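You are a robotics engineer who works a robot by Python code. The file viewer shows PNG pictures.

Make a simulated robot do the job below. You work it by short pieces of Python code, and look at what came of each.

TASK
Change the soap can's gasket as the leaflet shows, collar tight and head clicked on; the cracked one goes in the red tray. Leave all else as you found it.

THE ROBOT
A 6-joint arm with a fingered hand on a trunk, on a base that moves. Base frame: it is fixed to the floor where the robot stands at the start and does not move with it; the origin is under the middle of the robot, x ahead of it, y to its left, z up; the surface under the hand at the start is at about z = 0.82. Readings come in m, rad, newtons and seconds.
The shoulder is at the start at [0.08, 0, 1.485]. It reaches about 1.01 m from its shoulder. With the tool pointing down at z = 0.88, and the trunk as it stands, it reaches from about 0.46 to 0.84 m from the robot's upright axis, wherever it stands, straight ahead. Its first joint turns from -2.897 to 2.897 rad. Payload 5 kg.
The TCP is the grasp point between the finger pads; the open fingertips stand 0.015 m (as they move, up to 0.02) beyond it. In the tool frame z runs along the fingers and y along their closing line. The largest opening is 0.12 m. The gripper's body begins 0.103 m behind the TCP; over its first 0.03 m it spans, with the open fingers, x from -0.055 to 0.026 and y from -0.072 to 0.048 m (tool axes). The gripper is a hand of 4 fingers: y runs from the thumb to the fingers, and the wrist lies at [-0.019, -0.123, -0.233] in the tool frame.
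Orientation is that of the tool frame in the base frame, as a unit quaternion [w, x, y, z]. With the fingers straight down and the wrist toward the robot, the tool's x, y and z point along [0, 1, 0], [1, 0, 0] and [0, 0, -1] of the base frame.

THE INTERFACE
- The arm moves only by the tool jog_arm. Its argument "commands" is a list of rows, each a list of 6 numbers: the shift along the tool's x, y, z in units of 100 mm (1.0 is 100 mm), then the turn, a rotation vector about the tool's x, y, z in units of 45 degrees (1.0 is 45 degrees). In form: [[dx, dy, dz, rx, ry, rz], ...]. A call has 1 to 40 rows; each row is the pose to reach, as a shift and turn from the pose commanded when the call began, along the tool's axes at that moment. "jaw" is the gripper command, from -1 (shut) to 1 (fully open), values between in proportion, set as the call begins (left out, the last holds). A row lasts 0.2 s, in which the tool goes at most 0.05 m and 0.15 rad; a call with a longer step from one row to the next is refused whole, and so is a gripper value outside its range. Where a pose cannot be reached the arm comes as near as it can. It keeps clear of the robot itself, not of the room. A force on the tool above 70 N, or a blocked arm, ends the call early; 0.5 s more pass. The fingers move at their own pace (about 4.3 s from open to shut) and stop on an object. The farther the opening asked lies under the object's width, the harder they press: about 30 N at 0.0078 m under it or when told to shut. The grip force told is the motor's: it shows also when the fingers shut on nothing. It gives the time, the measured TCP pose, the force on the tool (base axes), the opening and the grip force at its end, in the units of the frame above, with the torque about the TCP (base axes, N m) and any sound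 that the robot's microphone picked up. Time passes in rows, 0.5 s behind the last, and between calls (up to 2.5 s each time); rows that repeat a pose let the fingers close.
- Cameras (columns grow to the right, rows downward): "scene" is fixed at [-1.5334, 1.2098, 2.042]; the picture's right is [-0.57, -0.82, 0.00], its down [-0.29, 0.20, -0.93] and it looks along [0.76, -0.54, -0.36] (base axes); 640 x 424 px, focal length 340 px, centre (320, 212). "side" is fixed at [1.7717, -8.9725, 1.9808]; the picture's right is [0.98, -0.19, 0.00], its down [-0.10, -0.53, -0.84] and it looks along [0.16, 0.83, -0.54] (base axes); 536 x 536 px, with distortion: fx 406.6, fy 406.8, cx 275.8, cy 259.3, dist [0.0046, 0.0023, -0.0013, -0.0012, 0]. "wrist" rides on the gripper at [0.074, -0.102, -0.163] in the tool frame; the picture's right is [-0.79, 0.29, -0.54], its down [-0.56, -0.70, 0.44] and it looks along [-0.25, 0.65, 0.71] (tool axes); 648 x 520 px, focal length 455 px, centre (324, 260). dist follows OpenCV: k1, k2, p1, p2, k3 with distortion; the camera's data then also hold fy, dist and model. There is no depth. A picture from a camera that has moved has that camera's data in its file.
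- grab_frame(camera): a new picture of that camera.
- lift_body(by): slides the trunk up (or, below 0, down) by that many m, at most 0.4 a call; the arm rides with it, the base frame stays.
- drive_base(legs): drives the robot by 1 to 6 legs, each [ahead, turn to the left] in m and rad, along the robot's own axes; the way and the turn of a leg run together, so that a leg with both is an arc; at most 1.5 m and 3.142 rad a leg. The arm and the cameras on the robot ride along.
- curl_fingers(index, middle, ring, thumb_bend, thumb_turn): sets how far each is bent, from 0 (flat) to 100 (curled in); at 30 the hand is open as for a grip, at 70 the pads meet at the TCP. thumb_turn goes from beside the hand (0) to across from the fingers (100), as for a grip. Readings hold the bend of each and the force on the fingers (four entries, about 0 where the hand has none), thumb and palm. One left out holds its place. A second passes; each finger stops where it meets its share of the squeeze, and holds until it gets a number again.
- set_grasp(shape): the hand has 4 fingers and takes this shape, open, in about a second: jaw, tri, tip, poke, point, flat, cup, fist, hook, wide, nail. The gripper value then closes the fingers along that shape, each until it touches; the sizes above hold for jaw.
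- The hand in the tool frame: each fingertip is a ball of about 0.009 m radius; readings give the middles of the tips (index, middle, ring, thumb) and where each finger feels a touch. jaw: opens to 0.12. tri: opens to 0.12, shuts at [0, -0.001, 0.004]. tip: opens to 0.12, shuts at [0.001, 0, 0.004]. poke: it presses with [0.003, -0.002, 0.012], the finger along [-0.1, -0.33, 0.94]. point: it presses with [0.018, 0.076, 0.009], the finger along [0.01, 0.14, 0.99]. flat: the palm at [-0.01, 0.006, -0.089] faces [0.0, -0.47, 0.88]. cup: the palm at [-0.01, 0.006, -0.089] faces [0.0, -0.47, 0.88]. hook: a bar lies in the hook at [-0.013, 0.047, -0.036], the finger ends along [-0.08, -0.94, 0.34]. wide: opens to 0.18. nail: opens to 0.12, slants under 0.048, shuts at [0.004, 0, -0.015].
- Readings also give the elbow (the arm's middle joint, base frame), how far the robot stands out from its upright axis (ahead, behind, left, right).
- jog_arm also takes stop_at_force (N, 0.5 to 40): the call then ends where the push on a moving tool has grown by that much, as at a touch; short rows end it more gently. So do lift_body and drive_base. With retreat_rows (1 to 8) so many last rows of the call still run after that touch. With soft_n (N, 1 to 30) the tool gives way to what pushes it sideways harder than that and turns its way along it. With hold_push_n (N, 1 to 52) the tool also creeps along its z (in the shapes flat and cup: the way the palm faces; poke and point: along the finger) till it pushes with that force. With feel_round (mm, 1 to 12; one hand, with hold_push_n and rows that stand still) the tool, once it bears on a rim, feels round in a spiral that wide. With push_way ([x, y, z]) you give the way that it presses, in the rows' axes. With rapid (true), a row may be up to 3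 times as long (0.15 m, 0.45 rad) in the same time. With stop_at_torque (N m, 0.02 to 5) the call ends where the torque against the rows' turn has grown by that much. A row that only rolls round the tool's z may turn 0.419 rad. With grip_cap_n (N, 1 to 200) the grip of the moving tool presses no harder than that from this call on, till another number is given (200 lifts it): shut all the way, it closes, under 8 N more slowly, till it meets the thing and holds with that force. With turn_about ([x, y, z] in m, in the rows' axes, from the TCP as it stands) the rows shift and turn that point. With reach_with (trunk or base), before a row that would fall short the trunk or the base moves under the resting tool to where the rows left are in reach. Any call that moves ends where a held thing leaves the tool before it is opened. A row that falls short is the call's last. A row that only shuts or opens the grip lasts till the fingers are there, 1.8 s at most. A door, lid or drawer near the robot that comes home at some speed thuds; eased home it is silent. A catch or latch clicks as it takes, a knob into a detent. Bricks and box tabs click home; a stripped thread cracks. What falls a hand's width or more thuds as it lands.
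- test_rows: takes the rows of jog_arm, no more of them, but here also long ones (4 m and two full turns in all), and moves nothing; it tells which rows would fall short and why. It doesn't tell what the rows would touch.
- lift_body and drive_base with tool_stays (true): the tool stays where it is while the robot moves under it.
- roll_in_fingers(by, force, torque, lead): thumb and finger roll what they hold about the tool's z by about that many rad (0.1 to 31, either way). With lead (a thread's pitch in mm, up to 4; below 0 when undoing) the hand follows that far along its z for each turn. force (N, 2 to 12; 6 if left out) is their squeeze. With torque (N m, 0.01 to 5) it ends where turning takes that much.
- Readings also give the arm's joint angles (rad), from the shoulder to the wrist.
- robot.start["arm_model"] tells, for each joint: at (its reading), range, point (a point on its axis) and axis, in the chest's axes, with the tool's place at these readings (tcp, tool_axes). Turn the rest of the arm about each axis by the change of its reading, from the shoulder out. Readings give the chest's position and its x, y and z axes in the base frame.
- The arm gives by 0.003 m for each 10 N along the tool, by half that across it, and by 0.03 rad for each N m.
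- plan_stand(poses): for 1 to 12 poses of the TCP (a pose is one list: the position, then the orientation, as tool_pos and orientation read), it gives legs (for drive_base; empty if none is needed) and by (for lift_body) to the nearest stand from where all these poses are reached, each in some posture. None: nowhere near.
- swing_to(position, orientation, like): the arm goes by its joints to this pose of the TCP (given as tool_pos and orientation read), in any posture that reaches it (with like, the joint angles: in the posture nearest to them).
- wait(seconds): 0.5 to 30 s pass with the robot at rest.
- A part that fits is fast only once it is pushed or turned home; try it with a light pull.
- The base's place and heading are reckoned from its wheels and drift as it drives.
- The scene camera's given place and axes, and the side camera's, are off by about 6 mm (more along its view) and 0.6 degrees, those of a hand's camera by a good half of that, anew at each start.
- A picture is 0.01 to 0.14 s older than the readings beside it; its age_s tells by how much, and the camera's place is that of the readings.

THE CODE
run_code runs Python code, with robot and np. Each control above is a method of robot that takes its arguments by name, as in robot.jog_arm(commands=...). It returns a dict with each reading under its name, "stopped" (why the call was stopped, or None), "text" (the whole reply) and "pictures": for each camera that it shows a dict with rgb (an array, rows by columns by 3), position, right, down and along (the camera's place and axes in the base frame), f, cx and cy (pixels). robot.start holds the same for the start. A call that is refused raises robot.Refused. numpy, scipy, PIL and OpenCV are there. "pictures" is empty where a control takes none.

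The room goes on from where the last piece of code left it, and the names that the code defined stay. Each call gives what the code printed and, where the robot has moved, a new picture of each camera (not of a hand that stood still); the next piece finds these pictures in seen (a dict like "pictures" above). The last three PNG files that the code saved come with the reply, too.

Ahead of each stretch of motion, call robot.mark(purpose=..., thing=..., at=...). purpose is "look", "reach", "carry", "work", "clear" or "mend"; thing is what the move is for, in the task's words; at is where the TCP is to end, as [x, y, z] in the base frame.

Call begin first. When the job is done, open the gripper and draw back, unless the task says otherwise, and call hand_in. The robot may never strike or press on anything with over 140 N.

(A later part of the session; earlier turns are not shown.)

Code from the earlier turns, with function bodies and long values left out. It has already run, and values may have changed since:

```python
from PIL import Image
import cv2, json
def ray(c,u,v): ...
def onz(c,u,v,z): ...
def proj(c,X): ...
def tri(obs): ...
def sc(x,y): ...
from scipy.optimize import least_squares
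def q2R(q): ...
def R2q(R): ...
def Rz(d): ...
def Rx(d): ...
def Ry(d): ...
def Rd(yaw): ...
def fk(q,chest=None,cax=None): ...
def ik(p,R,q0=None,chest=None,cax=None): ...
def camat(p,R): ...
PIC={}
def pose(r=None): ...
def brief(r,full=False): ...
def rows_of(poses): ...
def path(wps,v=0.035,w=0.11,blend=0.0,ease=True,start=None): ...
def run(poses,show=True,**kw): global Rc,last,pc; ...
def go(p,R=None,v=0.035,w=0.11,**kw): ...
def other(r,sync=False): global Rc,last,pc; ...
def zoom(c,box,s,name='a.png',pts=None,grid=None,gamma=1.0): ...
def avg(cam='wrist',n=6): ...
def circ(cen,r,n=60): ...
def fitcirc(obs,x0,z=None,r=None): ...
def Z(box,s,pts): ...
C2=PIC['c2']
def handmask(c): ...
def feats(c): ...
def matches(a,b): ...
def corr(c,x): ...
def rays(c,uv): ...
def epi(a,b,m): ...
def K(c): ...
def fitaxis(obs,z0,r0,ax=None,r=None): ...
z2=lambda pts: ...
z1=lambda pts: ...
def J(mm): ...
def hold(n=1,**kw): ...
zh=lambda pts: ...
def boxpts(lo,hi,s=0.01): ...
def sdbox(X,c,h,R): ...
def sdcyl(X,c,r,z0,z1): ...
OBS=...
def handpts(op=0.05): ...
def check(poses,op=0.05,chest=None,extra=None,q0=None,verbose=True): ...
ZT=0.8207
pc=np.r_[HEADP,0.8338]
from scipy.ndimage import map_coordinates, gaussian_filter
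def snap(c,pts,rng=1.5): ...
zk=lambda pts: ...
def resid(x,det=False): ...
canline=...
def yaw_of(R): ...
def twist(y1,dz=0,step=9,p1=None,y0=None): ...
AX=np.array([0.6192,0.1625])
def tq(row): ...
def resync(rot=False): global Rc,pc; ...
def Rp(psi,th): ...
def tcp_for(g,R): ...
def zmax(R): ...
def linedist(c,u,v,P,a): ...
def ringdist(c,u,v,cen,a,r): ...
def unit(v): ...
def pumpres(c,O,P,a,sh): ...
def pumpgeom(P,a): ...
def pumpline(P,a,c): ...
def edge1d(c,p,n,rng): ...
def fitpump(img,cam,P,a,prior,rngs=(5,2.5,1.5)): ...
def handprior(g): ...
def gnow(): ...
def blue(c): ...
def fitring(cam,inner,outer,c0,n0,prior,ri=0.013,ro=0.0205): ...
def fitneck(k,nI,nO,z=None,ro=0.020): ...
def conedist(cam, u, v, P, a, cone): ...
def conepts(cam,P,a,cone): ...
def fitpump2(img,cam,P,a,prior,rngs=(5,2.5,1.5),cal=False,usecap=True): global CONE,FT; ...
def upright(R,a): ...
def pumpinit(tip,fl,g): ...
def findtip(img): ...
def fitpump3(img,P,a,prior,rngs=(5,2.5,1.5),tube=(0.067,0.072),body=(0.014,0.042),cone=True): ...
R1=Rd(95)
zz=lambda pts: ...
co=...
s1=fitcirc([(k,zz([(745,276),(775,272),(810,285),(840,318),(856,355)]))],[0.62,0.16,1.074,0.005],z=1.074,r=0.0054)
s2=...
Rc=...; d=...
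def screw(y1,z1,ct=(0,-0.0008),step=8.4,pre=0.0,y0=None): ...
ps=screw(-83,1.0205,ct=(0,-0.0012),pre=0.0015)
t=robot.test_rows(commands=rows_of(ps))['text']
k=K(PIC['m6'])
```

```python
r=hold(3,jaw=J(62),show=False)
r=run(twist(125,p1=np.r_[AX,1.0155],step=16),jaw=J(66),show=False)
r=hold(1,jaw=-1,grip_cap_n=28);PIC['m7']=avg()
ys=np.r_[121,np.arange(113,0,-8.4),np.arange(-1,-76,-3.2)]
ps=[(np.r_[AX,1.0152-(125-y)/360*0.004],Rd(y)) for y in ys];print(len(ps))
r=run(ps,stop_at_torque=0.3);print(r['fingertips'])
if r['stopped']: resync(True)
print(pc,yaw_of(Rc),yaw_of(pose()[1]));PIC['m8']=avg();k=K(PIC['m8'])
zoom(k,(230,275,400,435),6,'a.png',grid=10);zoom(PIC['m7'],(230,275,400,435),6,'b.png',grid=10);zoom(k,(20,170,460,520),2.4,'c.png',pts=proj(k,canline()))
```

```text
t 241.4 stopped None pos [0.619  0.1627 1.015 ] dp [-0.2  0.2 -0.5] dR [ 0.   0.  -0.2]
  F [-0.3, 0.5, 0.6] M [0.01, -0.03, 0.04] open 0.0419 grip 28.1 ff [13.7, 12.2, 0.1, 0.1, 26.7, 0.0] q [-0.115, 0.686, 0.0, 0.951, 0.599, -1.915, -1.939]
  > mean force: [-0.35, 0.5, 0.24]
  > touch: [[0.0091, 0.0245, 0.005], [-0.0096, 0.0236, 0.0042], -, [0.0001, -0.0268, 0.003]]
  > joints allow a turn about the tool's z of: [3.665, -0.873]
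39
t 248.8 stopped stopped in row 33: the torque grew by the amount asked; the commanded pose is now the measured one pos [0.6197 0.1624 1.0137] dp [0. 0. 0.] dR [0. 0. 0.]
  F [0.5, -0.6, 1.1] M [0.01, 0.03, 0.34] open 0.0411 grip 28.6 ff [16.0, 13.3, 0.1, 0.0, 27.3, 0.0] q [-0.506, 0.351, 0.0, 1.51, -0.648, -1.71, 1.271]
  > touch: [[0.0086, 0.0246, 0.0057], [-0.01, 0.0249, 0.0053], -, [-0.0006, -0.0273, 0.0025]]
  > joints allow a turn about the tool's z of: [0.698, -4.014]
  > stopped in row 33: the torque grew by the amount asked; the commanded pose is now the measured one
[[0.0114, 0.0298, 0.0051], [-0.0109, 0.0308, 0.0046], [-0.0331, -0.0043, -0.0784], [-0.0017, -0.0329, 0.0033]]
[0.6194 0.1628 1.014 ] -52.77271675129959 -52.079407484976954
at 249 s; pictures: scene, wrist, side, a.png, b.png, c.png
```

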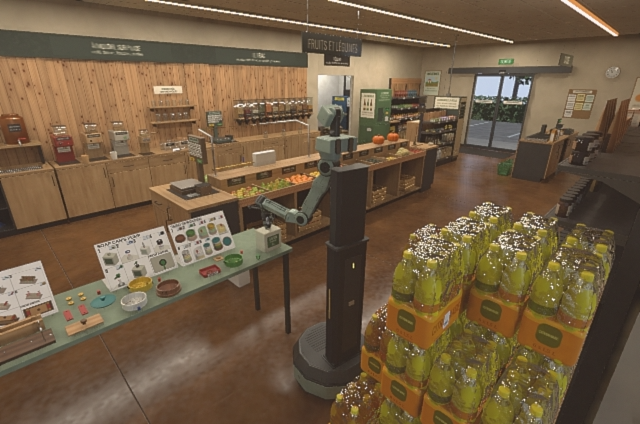

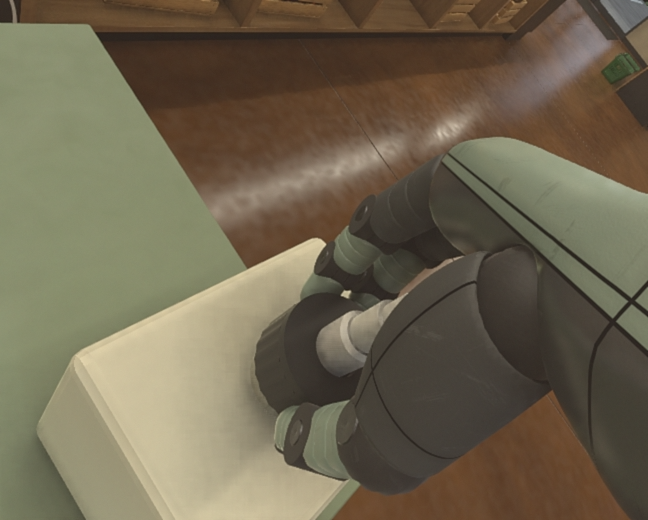

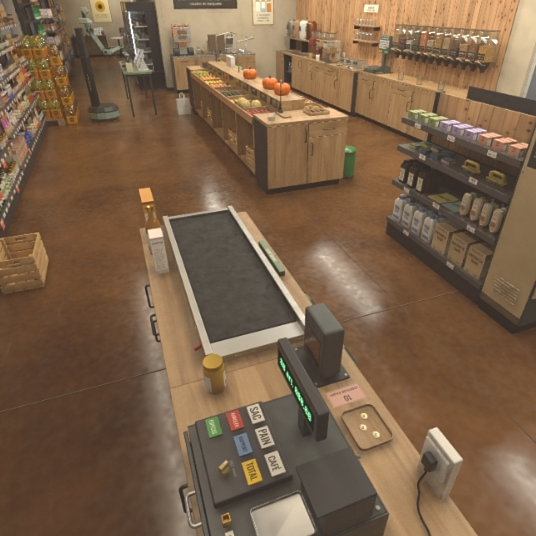

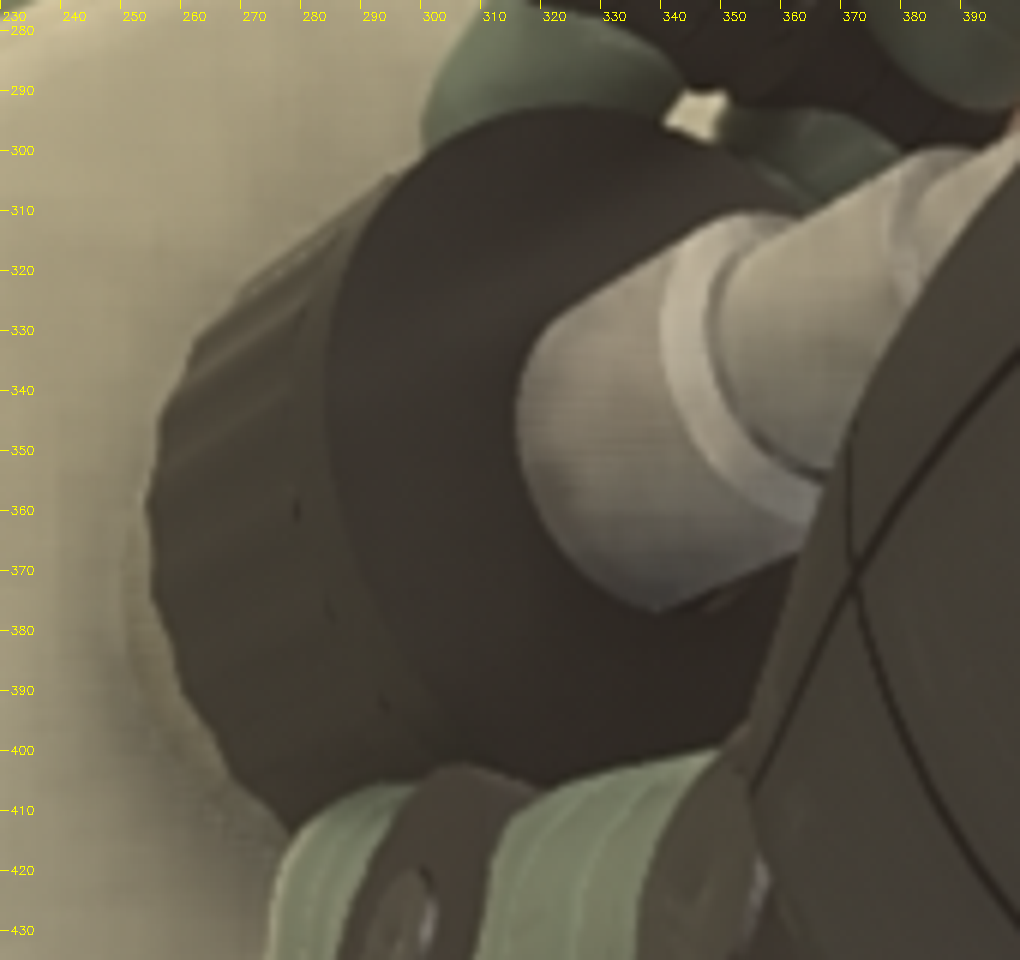

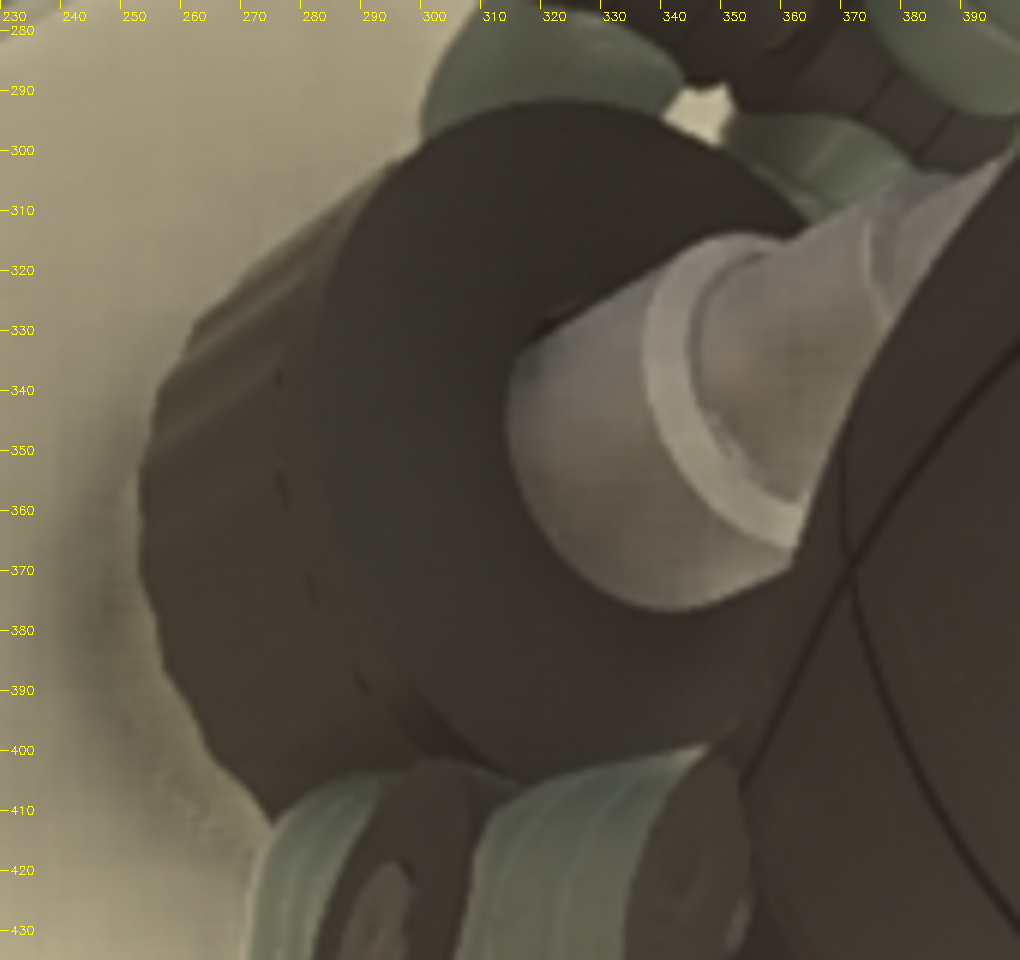

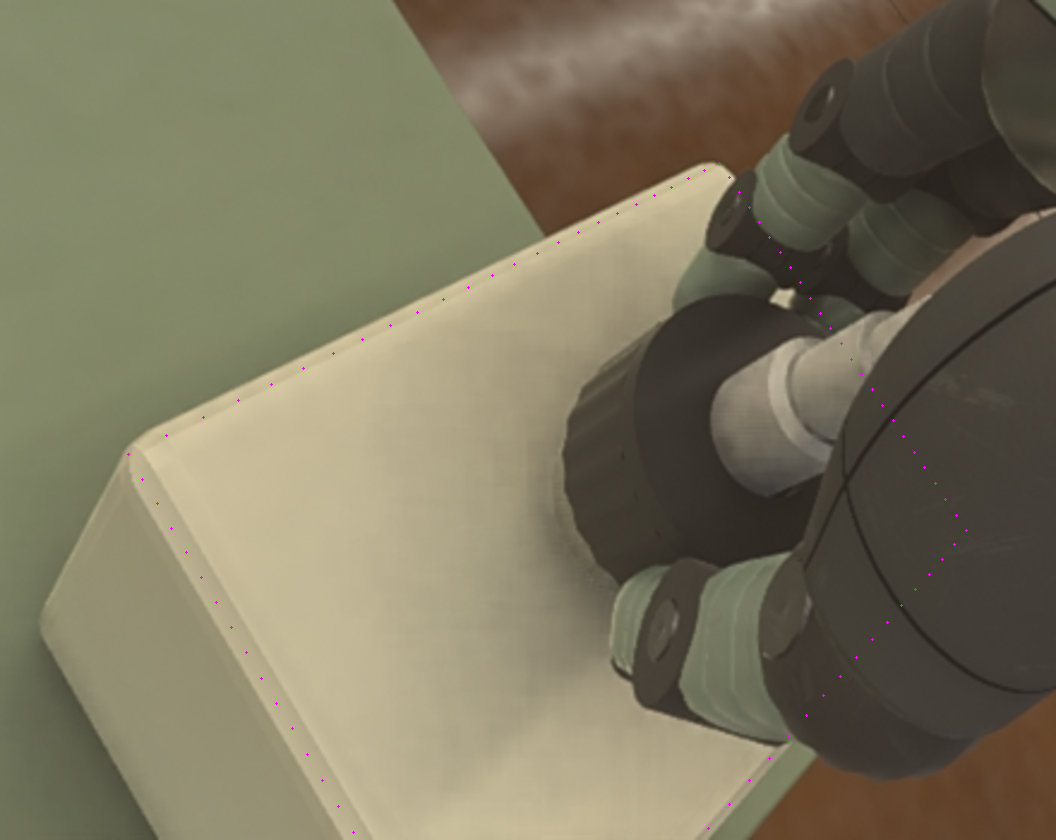

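```python
R_=Rc.copy();y0=yaw_of(pose()[1])
r=run([(pc,Rz(-0.6*i)@R_) for i in range(1,17)],stop_at_torque=0.12);print(r['fingertips'])
if r['stopped']: resync(True)
print(yaw_of(Rc),yaw_of(pose()[1])-y0);PIC['m9']=avg();k=K(PIC['m9'])
zoom(k,(230,275,400,435),6,'a.png',grid=10);zoom(k,(20,170,460,520),2.4,'c.png',pts=proj(k,canline()))
```

```text
t 250.0 stopped stopped in row 3: the torque grew by the amount asked; the commanded pose is now the measured one pos [0.6195 0.1623 1.0137] dp [0. 0. 0.] dR [0. 0. 0.]
  F [-0.4, -1.4, 0.2] M [0.05, 0.0, 0.4] open 0.0403 grip 28.3 ff [16.5, 13.0, 0.0, 0.0, 27.8, 0.0] q [-0.506, 0.353, 0.0, 1.508, -0.648, -1.714, 1.278]
  > touch: [[0.0083, 0.025, 0.0056], [-0.0097, 0.0254, 0.0053], -, [-0.0002, -0.0267, 0.0023]]
  > joints allow a turn about the tool's z of: [0.698, -4.014]
  > stopped in row 3: the torque grew by the amount asked; the commanded pose is now the measured one
[[0.0114, 0.0298, 0.0051], [-0.0109, 0.0308, 0.0046], [-0.0331, -0.0043, -0.0784], [-0.0017, -0.0329, 0.0033]]
-53.21090404314122 -0.4708215372122382
at 250 s; pictures: scene, wrist, side, a.png, c.png
```

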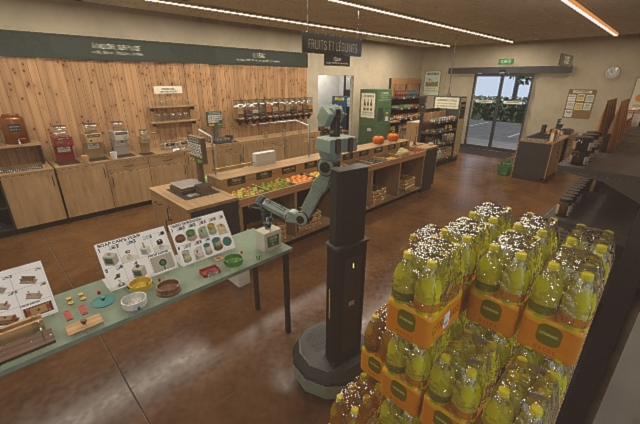

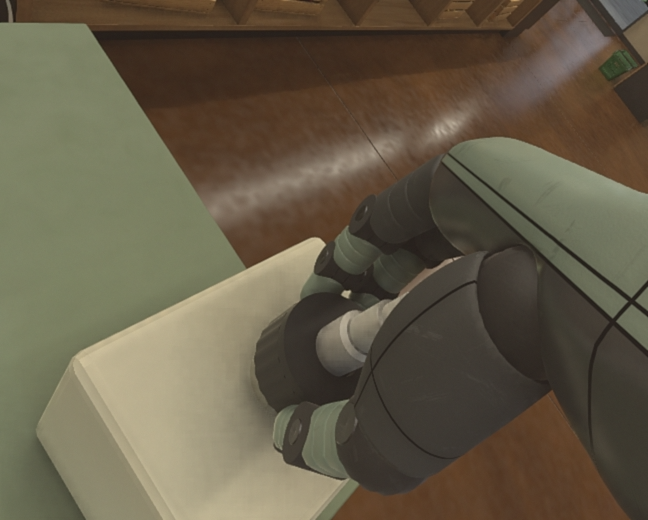

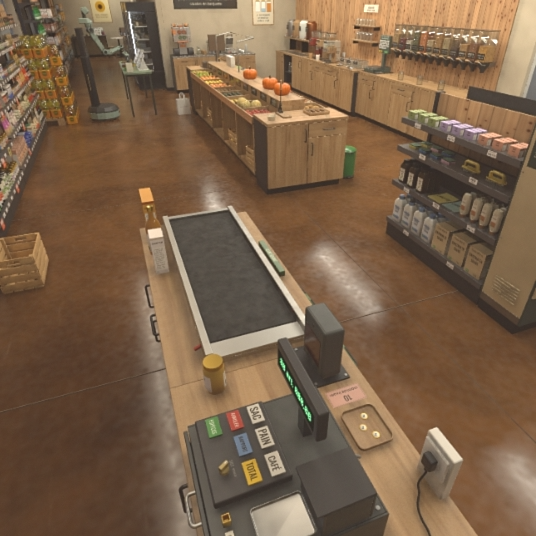

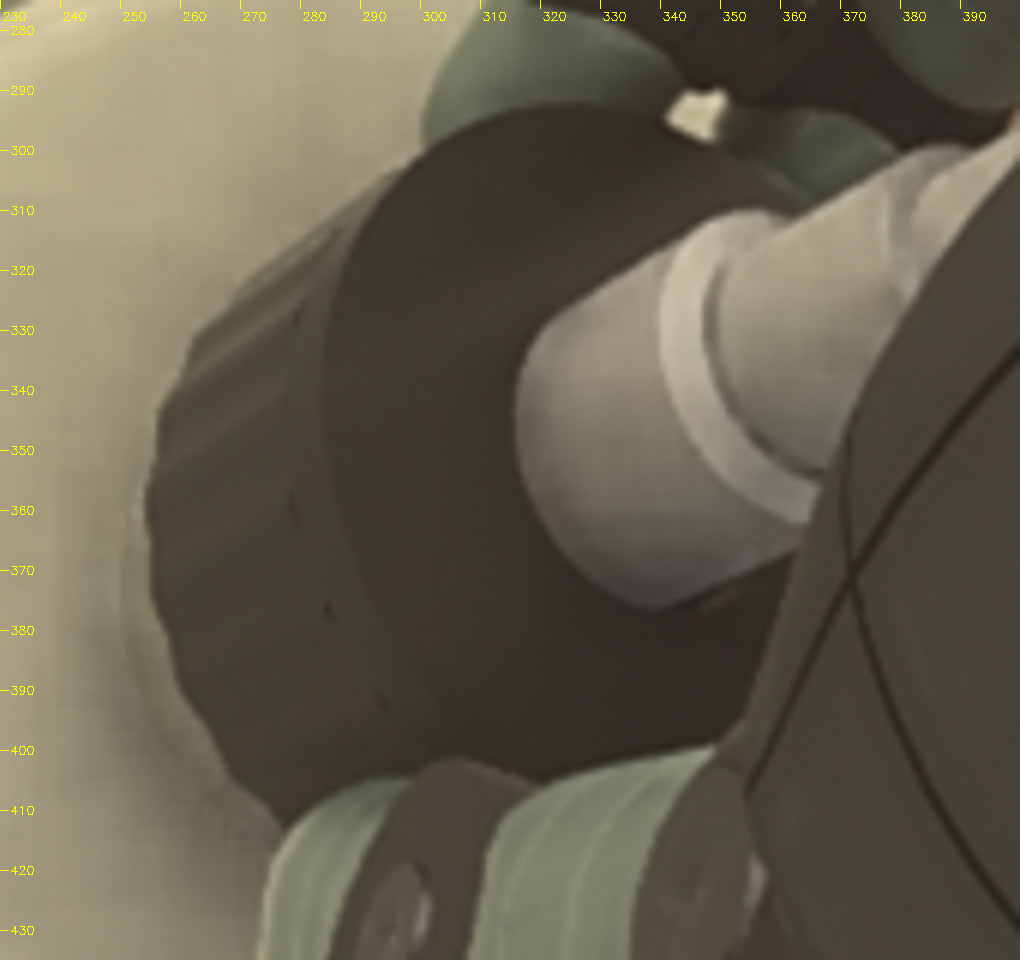

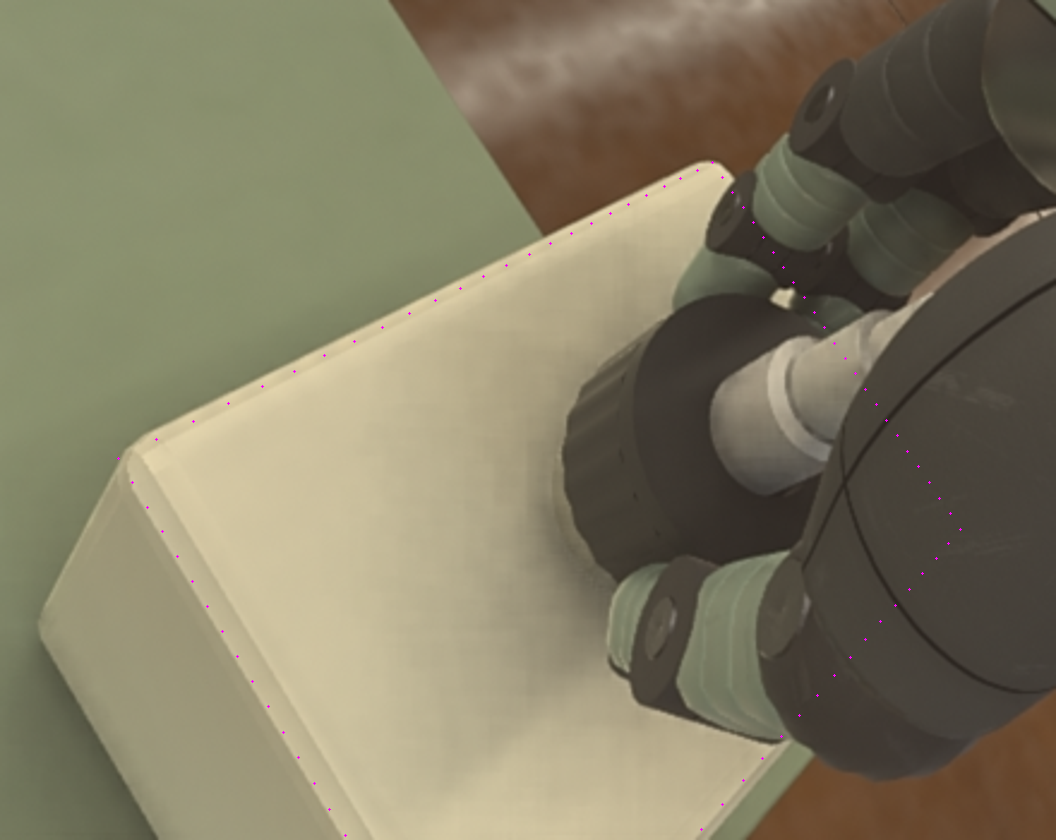

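```python
R_=Rc.copy();y0=yaw_of(pose()[1])
r=run([(pc,Rz(-0.6*i)@R_) for i in range(1,17)],stop_at_torque=0.22)
if r['stopped']: resync(True)
print(yaw_of(Rc),yaw_of(pose()[1])-y0);PIC['m10']=avg();k=K(PIC['m10'])
zoom(k,(20,170,460,520),2.4,'c.png',pts=proj(k,canline()))
if r['stopped'] and abs(yaw_of(pose()[1])-y0)<3 and 'heard' not in r['text']:
    robot.mark(purpose='clear',thing="the collar",at=[0.619,0.1625,1.11])
    r=hold(3,jaw=J(64),show=False)
    r=go(np.r_[AX,1.11],Rd(-35),v=0.02);PIC['m11']=avg();k=K(PIC['m11'])
    zoom(k,(160,330,340,480),6,'a.png',grid=10,pts=np.r_[proj(k,circ(np.r_[AX,1.024],0.0264)),proj(k,circ(np.r_[AX,1.074],0.0054,20))])
```

```text
t 253.2 stopped stopped in row 8: the torque grew by the amount asked; the commanded pose is now the measured one pos [0.619  0.163  1.0128] dp [0. 0. 0.] dR [0. 0. 0.]
  F [-0.5, -1.6, 0.2] M [0.0, 0.0, 0.58] open 0.0406 grip 28.2 ff [17.8, 11.9, 0.0, 0.0, 28.1, 0.0] q [-0.508, 0.365, 0.0, 1.491, -0.653, -1.738, 1.319]
  > touch: [[0.0095, 0.0251, 0.0055], [-0.0098, 0.0249, 0.0055], -, [0.0005, -0.0269, 0.003]]
  > joints allow a turn about the tool's z of: [0.524, -4.014]
  > stopped in row 8: the torque grew by the amount asked; the commanded pose is now the measured one
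-56.08347577609178 -2.755401012734964
t 256.8 stopped None pos [0.6202 0.1638 1.1098] dp [ 1.   1.3 -0.2] dR [ 0.   -0.26  0.03]
  F [0.1, -0.2, 0.3] M [0.0, 0.02, 0.04] open 0.0645 grip 0.1 ff [0.0, 0.0, 0.2, 0.1, 0.0, 0.0] q [-0.471, 0.351, 0.0, 1.813, -0.578, -1.782, 0.846]
  > joints allow a turn about the tool's z of: [0.524, -2.443]
at 257 s; pictures: scene, wrist, side, c.png, a.png
```

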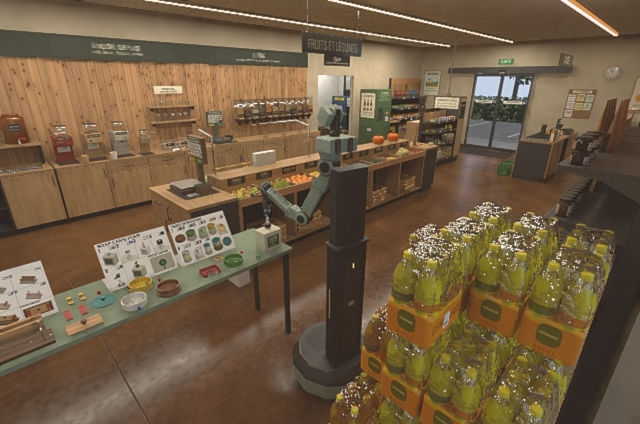

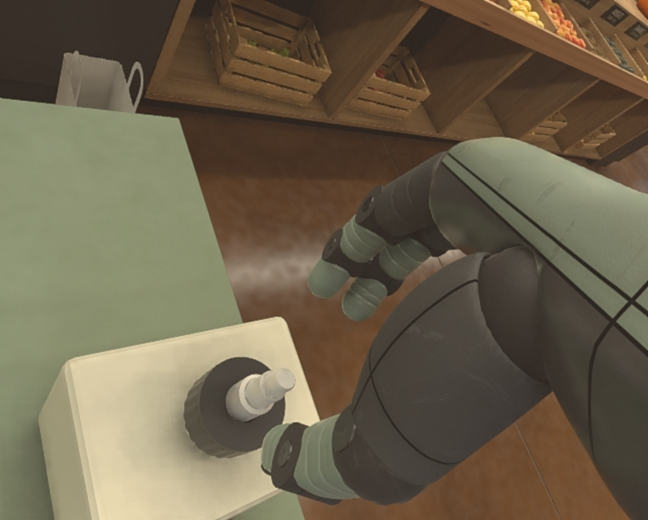

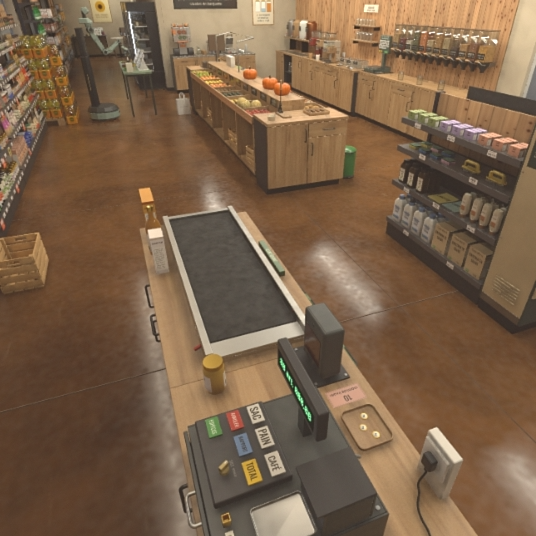

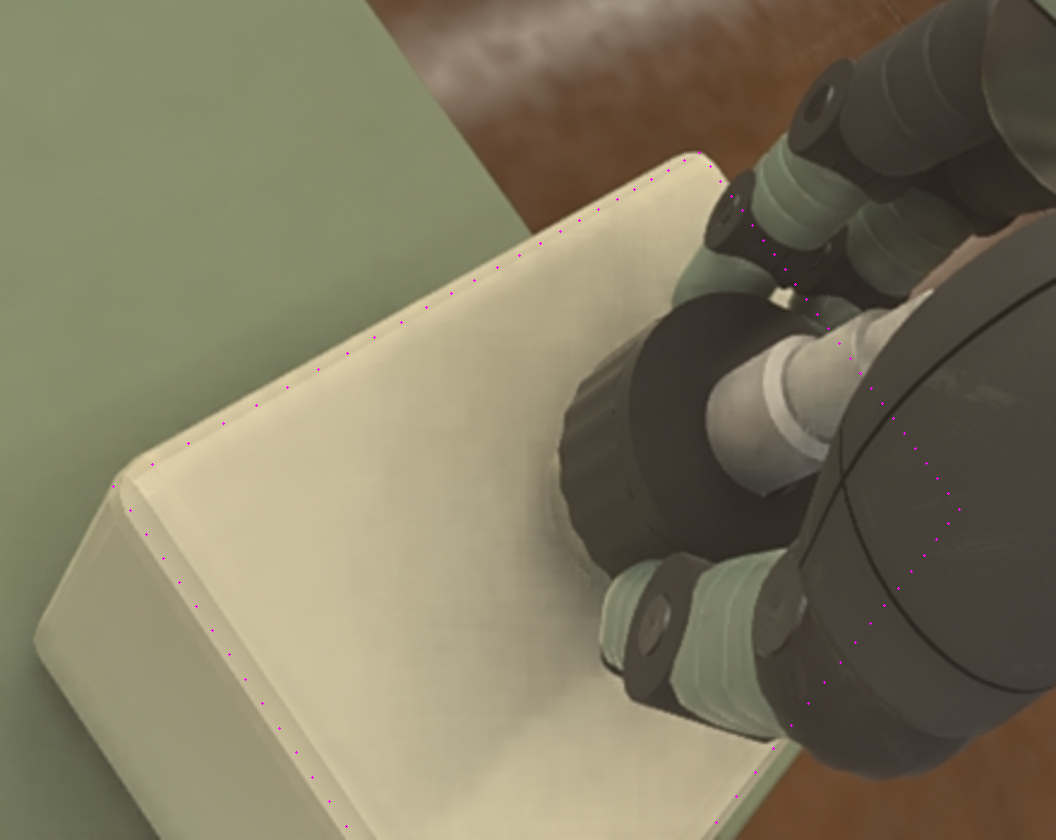

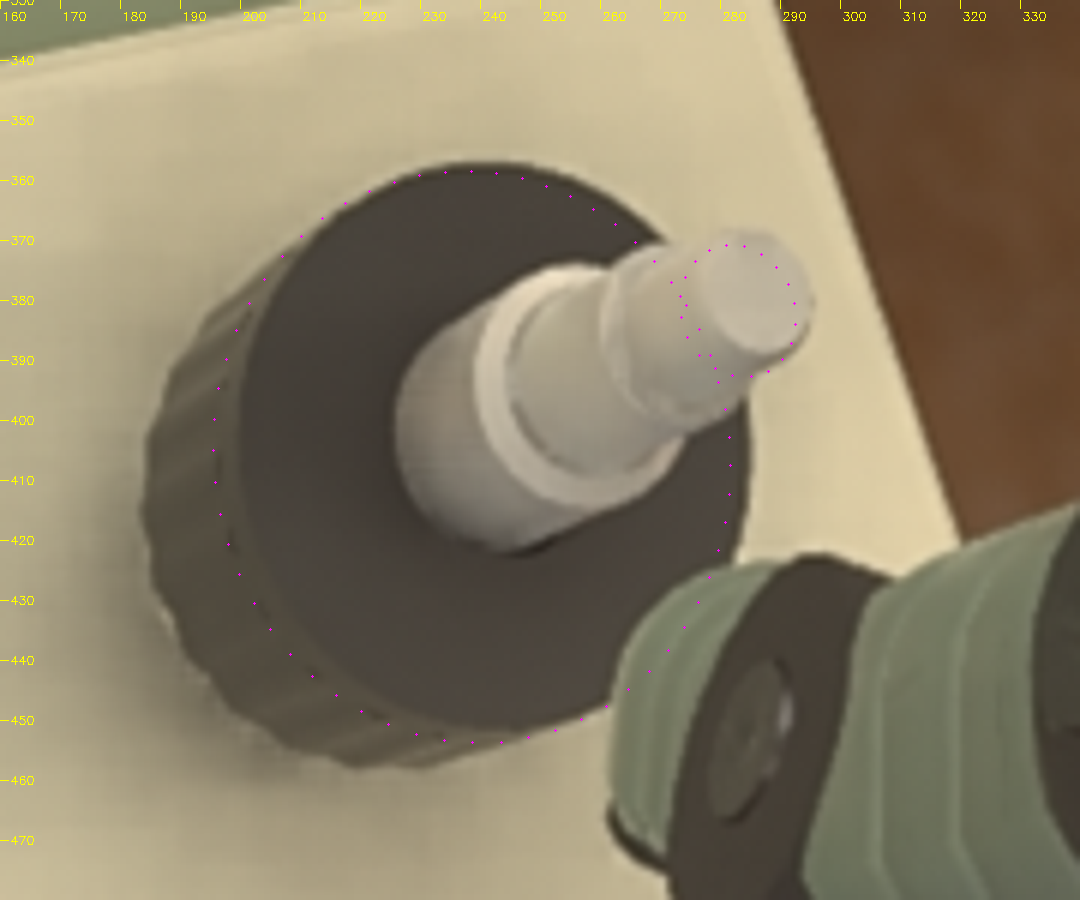

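```python
def collarcentre(c):
    k=K(c);cen=np.r_[AX,1.024];az0=np.arctan2(*(k['position'][:2]-AX)[::-1])
    for rng in (5,2):
        pts=[]
        for a in np.radians(np.r_[-85,-95,-105,-115,-125,-135])+az0:
            N=np.array([np.cos(a),np.sin(a),0]);p=proj(k,cen+0.0262*N);q,g=edge1d(c,p,unit(proj(k,cen+0.0263*N)-p),rng);pts.append(q)
        hp=[]
        for a in np.radians(np.r_[-50,-25,0,25,50,65])+az0:
            N=np.array([np.cos(a),np.sin(a),0]);p=proj(k,cen+0.0113*N);q,g=edge1d(c,p,unit(proj(k,cen+0.0114*N)-p),rng);hp.append(q)
        f=lambda x:np.r_[[np.linalg.norm(onz(k,u,v,1.024)[:2]-x)-0.0262 for u,v in pts],[np.linalg.norm(onz(k,u,v,1.024)[:2]-x)-0.0113 for u,v in hp]]*1000
        cen[:2]=least_squares(f,cen[:2],loss='soft_l1',f_scale=0.2).x
    return cen,np.degrees(az0)
strips=[];A=np.radians(np.arange(20,130,0.1));prof={}
for n in('k0','k1','m8','m9','m10','m11'):
    c=PIC[n];cen,az=collarcentre(c);k=K(c);print(n,cen,round(az,1))
    zs=np.linspace(1.026,0.994,130);X=np.stack([cen[0]+0.0265*np.cos(A)[None]+0*zs[:,None],cen[1]+0.0265*np.sin(A)[None]+0*zs[:,None],zs[:,None]+0*A[None]],-1)
    uv=proj(k,X);g=map_coordinates(np.asarray(c['rgb'],float).mean(2),[uv[...,1]-0.5,uv[...,0]-0.5],order=3)
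    pr=g[35:95].mean(0);prof[n]=gaussian_filter(pr,8)-gaussian_filter(pr,70)
    h=g-gaussian_filter(g,(0,80));im=(128+h*25).clip(0,255).astype(np.uint8);cv2.putText(im,n,(5,20),0,0.6,255,2);strips.append(im)
Image.fromarray(np.vstack(strips)).save('a.png')
def shift(a,b,lo=150,hi=850):
    s=np.arange(-70,71);cc=[np.corrcoef(prof[a][lo:hi],prof[b][lo+i:hi+i])[0,1] for i in s];return s[np.argmax(cc)]/10,round(max(cc),2)
for a,b in(('m8','m9'),('m9','m10'),('m10','m11'),('m8','m11'),('k1','m10'),('k0','k1')): print(a,b,shift(a,b))
```

```text
k0 [0.6198 0.1623 1.024 ] 68.2
k1 [0.6194 0.1624 1.024 ] 62.5
m8 [0.6197 0.1638 1.024 ] 90.7
m9 [0.6195 0.1619 1.024 ] 90.6
m10 [0.6197 0.163  1.024 ] 87.7
m11 [0.6203 0.16   1.024 ] 107.7
m8 m9 (np.float64(-0.3), np.float64(1.0))
m9 m10 (np.float64(-3.6), np.float64(1.0))
m10 m11 (np.float64(1.3), np.float64(0.7))
m8 m11 (np.float64(-2.3), np.float64(0.35))
k1 m10 (np.float64(6.5), np.float64(0.32))
k0 k1 (np.float64(-3.7), np.float64(0.49))
at 257 s; pictures: a.png
```

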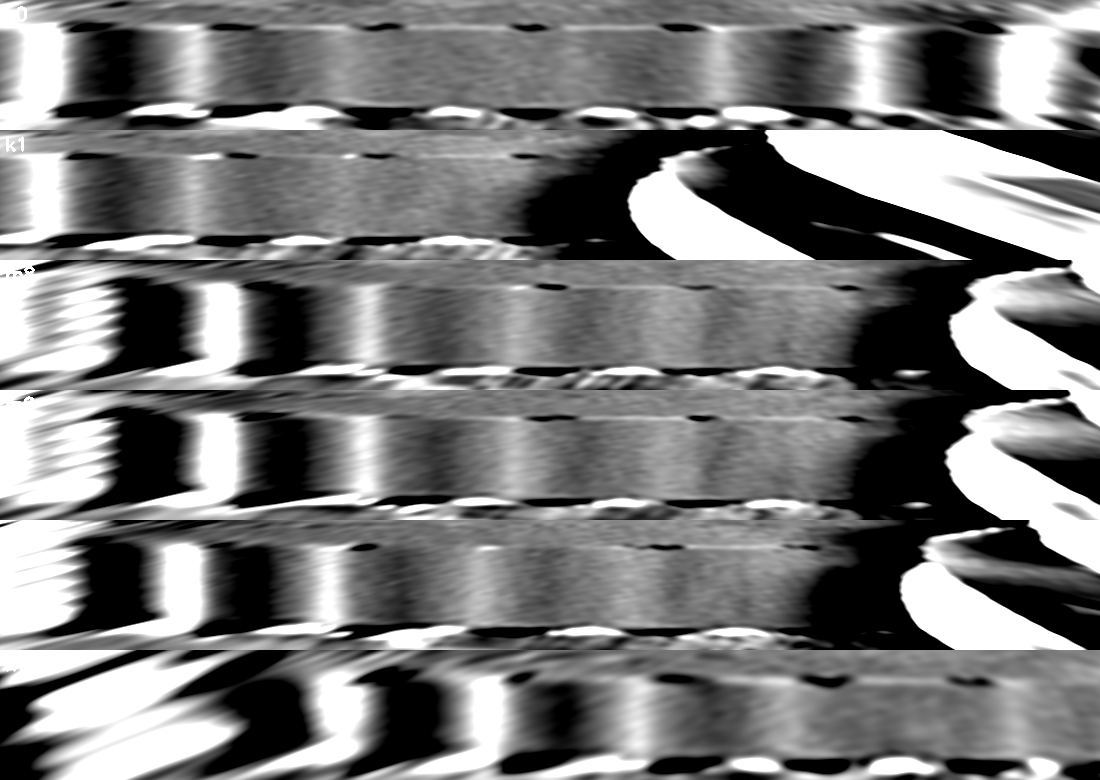

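```python
kt=K(PIC['h_on_table']);ZH=ZT+0.026
hc=fitcirc([(kt,snap(kt,Z((150,310),5,[(520,267),(590,290),(640,345),(660,420),(645,485)])))],[0.508,0.305,0.847,0.016],z=ZH,r=0.0162)[0][:3]
a=onz(kt,150+80/5,310+300/5,ZH-0.002);b=onz(kt,150+385/5,310+346/5,ZH-0.002);sp=np.degrees(np.arctan2(*(a-b)[1::-1]));print(hc,sp)
k2=K(C2);a=onz(k2,160+125/4.5,250+396/4.5,1.085);b=onz(k2,160+415/4.5,250+489/4.5,1.085);SP0=np.degrees(np.arctan2(*(a-b)[1::-1]))%360;print('spout at the start',SP0)
OBS.pop('collar');hf=OBS.pop('head')
RH=Rd(sp-104)
ps=path([([0.54,0.28,1.11],Rd(10)),(np.r_[hc[:2],1.0],RH),(np.r_[hc[:2],0.875],RH)],blend=1.5,w=0.13)
check(ps+[(np.r_[hc[:2],0.837],RH)],0.046);t=robot.test_rows(commands=rows_of(ps))['text'];print(t)
if t.startswith('every') and 145<sp<165:
    robot.mark(purpose='reach',thing="the soap can's head",at=[float(hc[0]),float(hc[1]),0.836])
    r=run(ps,jaw=J(46));PIC['h0']=avg();k=K(PIC['h0'])
    zoom(k,(170,300,350,440),6,'a.png',grid=10,pts=proj(k,circ(hc,0.0162)))
```

```text
[0.5114 0.3065 0.8467] 156.13781197512597
spout at the start 188.64593938707972
n 18 ik err 0.0 qmin [-0.59  0.1   0.    1.31 -0.56 -1.77 -0.56] qmax [-0.48  0.34  0.    2.    0.33 -0.86  0.81] maxstep 0.14
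   {('hand', 'stem'): (0.021, 1), ('hand', 'can'): (0.014, 17), ('hand', 'bowl'): (0.035, 17), ('hand', 'table'): (-0.0, 17)}
every row is in reach
fingertips at the last pose, as now bent (base frame): [[0.528, 0.346, 0.87], [0.545, 0.332, 0.871], [0.532, 0.279, 0.941], [0.485, 0.272, 0.872]]
t 260.7 stopped None pos [0.5108 0.3058 0.8761] dp [-0.5699 -0.6956  1.1   ] dR [-0.04 -0.11  0.05]
  F [-0.3, -0.6, 0.8] M [0.02, 0.0, 0.02] open 0.0444 grip 0.1 ff [0.0, 0.1, 0.0, 0.1, 0.1, 0.0] q [-0.49, 0.103, 0.0, 1.449, 0.3, -0.972, -0.517]
  > joints allow a turn about the tool's z of: [2.443, -1.571]
at 261 s; pictures: scene, wrist, side, a.png
```

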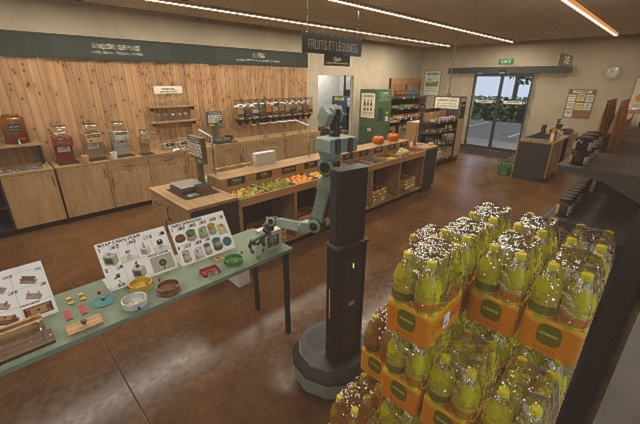

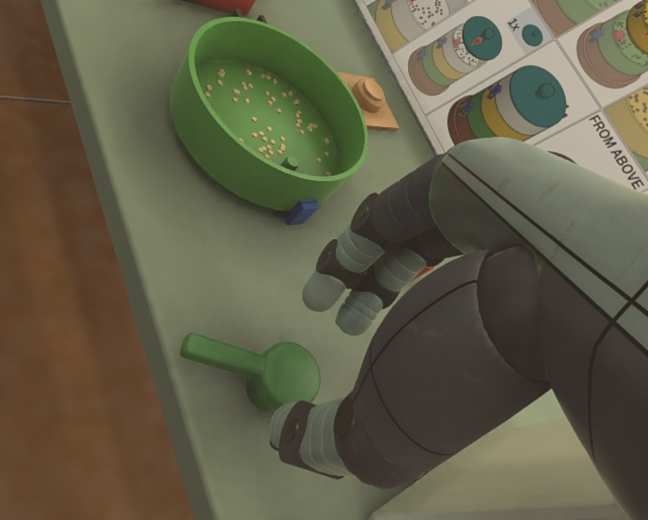

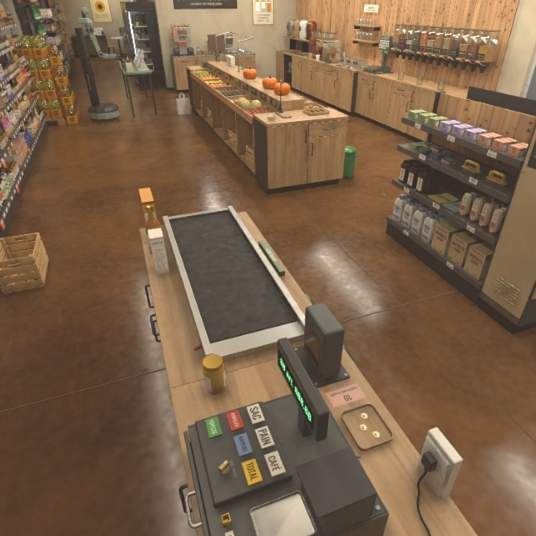

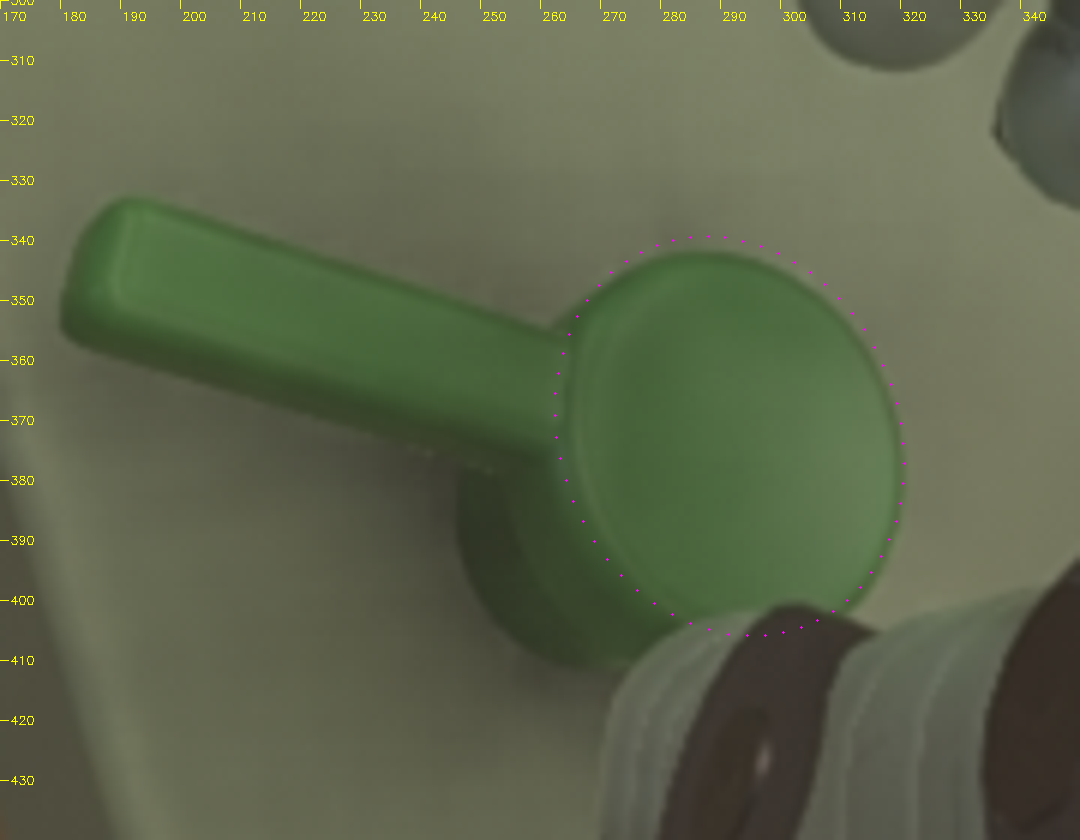

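```python
r=go([0.5114,0.3057,0.837],v=0.01,jaw=J(43))
r=hold(1,jaw=-1,grip_cap_n=24);print(r['fingertips']);PIC['h1']=avg();H1=pose()
robot.mark(purpose='carry',thing="the soap can's head",at=[0.619,0.1625,1.077])
r=go(pc+[0,0,0.06],v=0.015);print(r['fingertips']);PIC['h2']=avg()
for n,f in(('h1','a.png'),('h2','b.png'),('hu','c.png')): zoom(PIC[n],(200,270,390,420),5,f,grid=10)
```

```text
t 262.3 stopped None pos [0.5127 0.3058 0.8372] dp [1.3 0.1 0.2] dR [-0.04 -0.11  0.05]
  F [-0.1, -0.8, 0.4] M [0.0, -0.01, -0.01] open 0.0421 grip 0.1 ff [0.0, 0.0, 0.0, 0.0, 0.1, 0.1] q [-0.487, 0.124, 0.0, 1.309, 0.33, -0.857, -0.565]
  > joints allow a turn about the tool's z of: [2.269, -1.396]
t 264.0 stopped None pos [0.5127 0.3058 0.8371] dp [1.3 0.1 0.1] dR [-0.07 -0.22  0.05]
  F [-0.3, -0.3, 0.1] M [-0.02, 0.0, -0.02] open 0.021 grip 24.0 ff [11.4, 8.4, 0.0, 0.1, 20.3, 0.1] q [-0.489, 0.122, 0.0, 1.309, 0.33, -0.855, -0.565]
  > mean force: [-0.15, 0.18, -0.21]
  > touch: [[0.0089, 0.0192, -0.0025], [-0.0076, 0.0142, 0.0014], -, [0.0012, -0.0102, -0.0028]]
  > joints allow a turn about the tool's z of: [2.269, -1.396]
[[0.0108, 0.021, 0.0036], [-0.0119, 0.0174, 0.0043], [-0.033, -0.0084, -0.072], [0.0015, -0.0155, 0.0022]]
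t 265.6 stopped None pos [0.5127 0.3039 0.8972] dp [ 1.3 -1.8  0.2] dR [-0.07 -0.22  0.05]
  F [0.3, 0.1, -1.2] M [0.04, -0.02, -0.02] open 0.0214 grip 23.5 ff [11.8, 8.6, 0.0, 0.0, 20.6, 0.0] q [-0.487, 0.098, 0.0, 1.52, 0.29, -1.033, -0.497]
  > touch: [[0.0088, 0.02, -0.0033], [-0.007, 0.0143, 0.0011], -, [0.0007, -0.0099, -0.0032]]
  > joints allow a turn about the tool's z of: [2.618, -1.745]
[[0.011, 0.0193, 0.0039], [-0.0119, 0.0174, 0.0043], [-0.0328, -0.0053, -0.0782], [0.0015, -0.0155, 0.0022]]
at 266 s; pictures: scene, wrist, side, a.png, b.png, c.png
```

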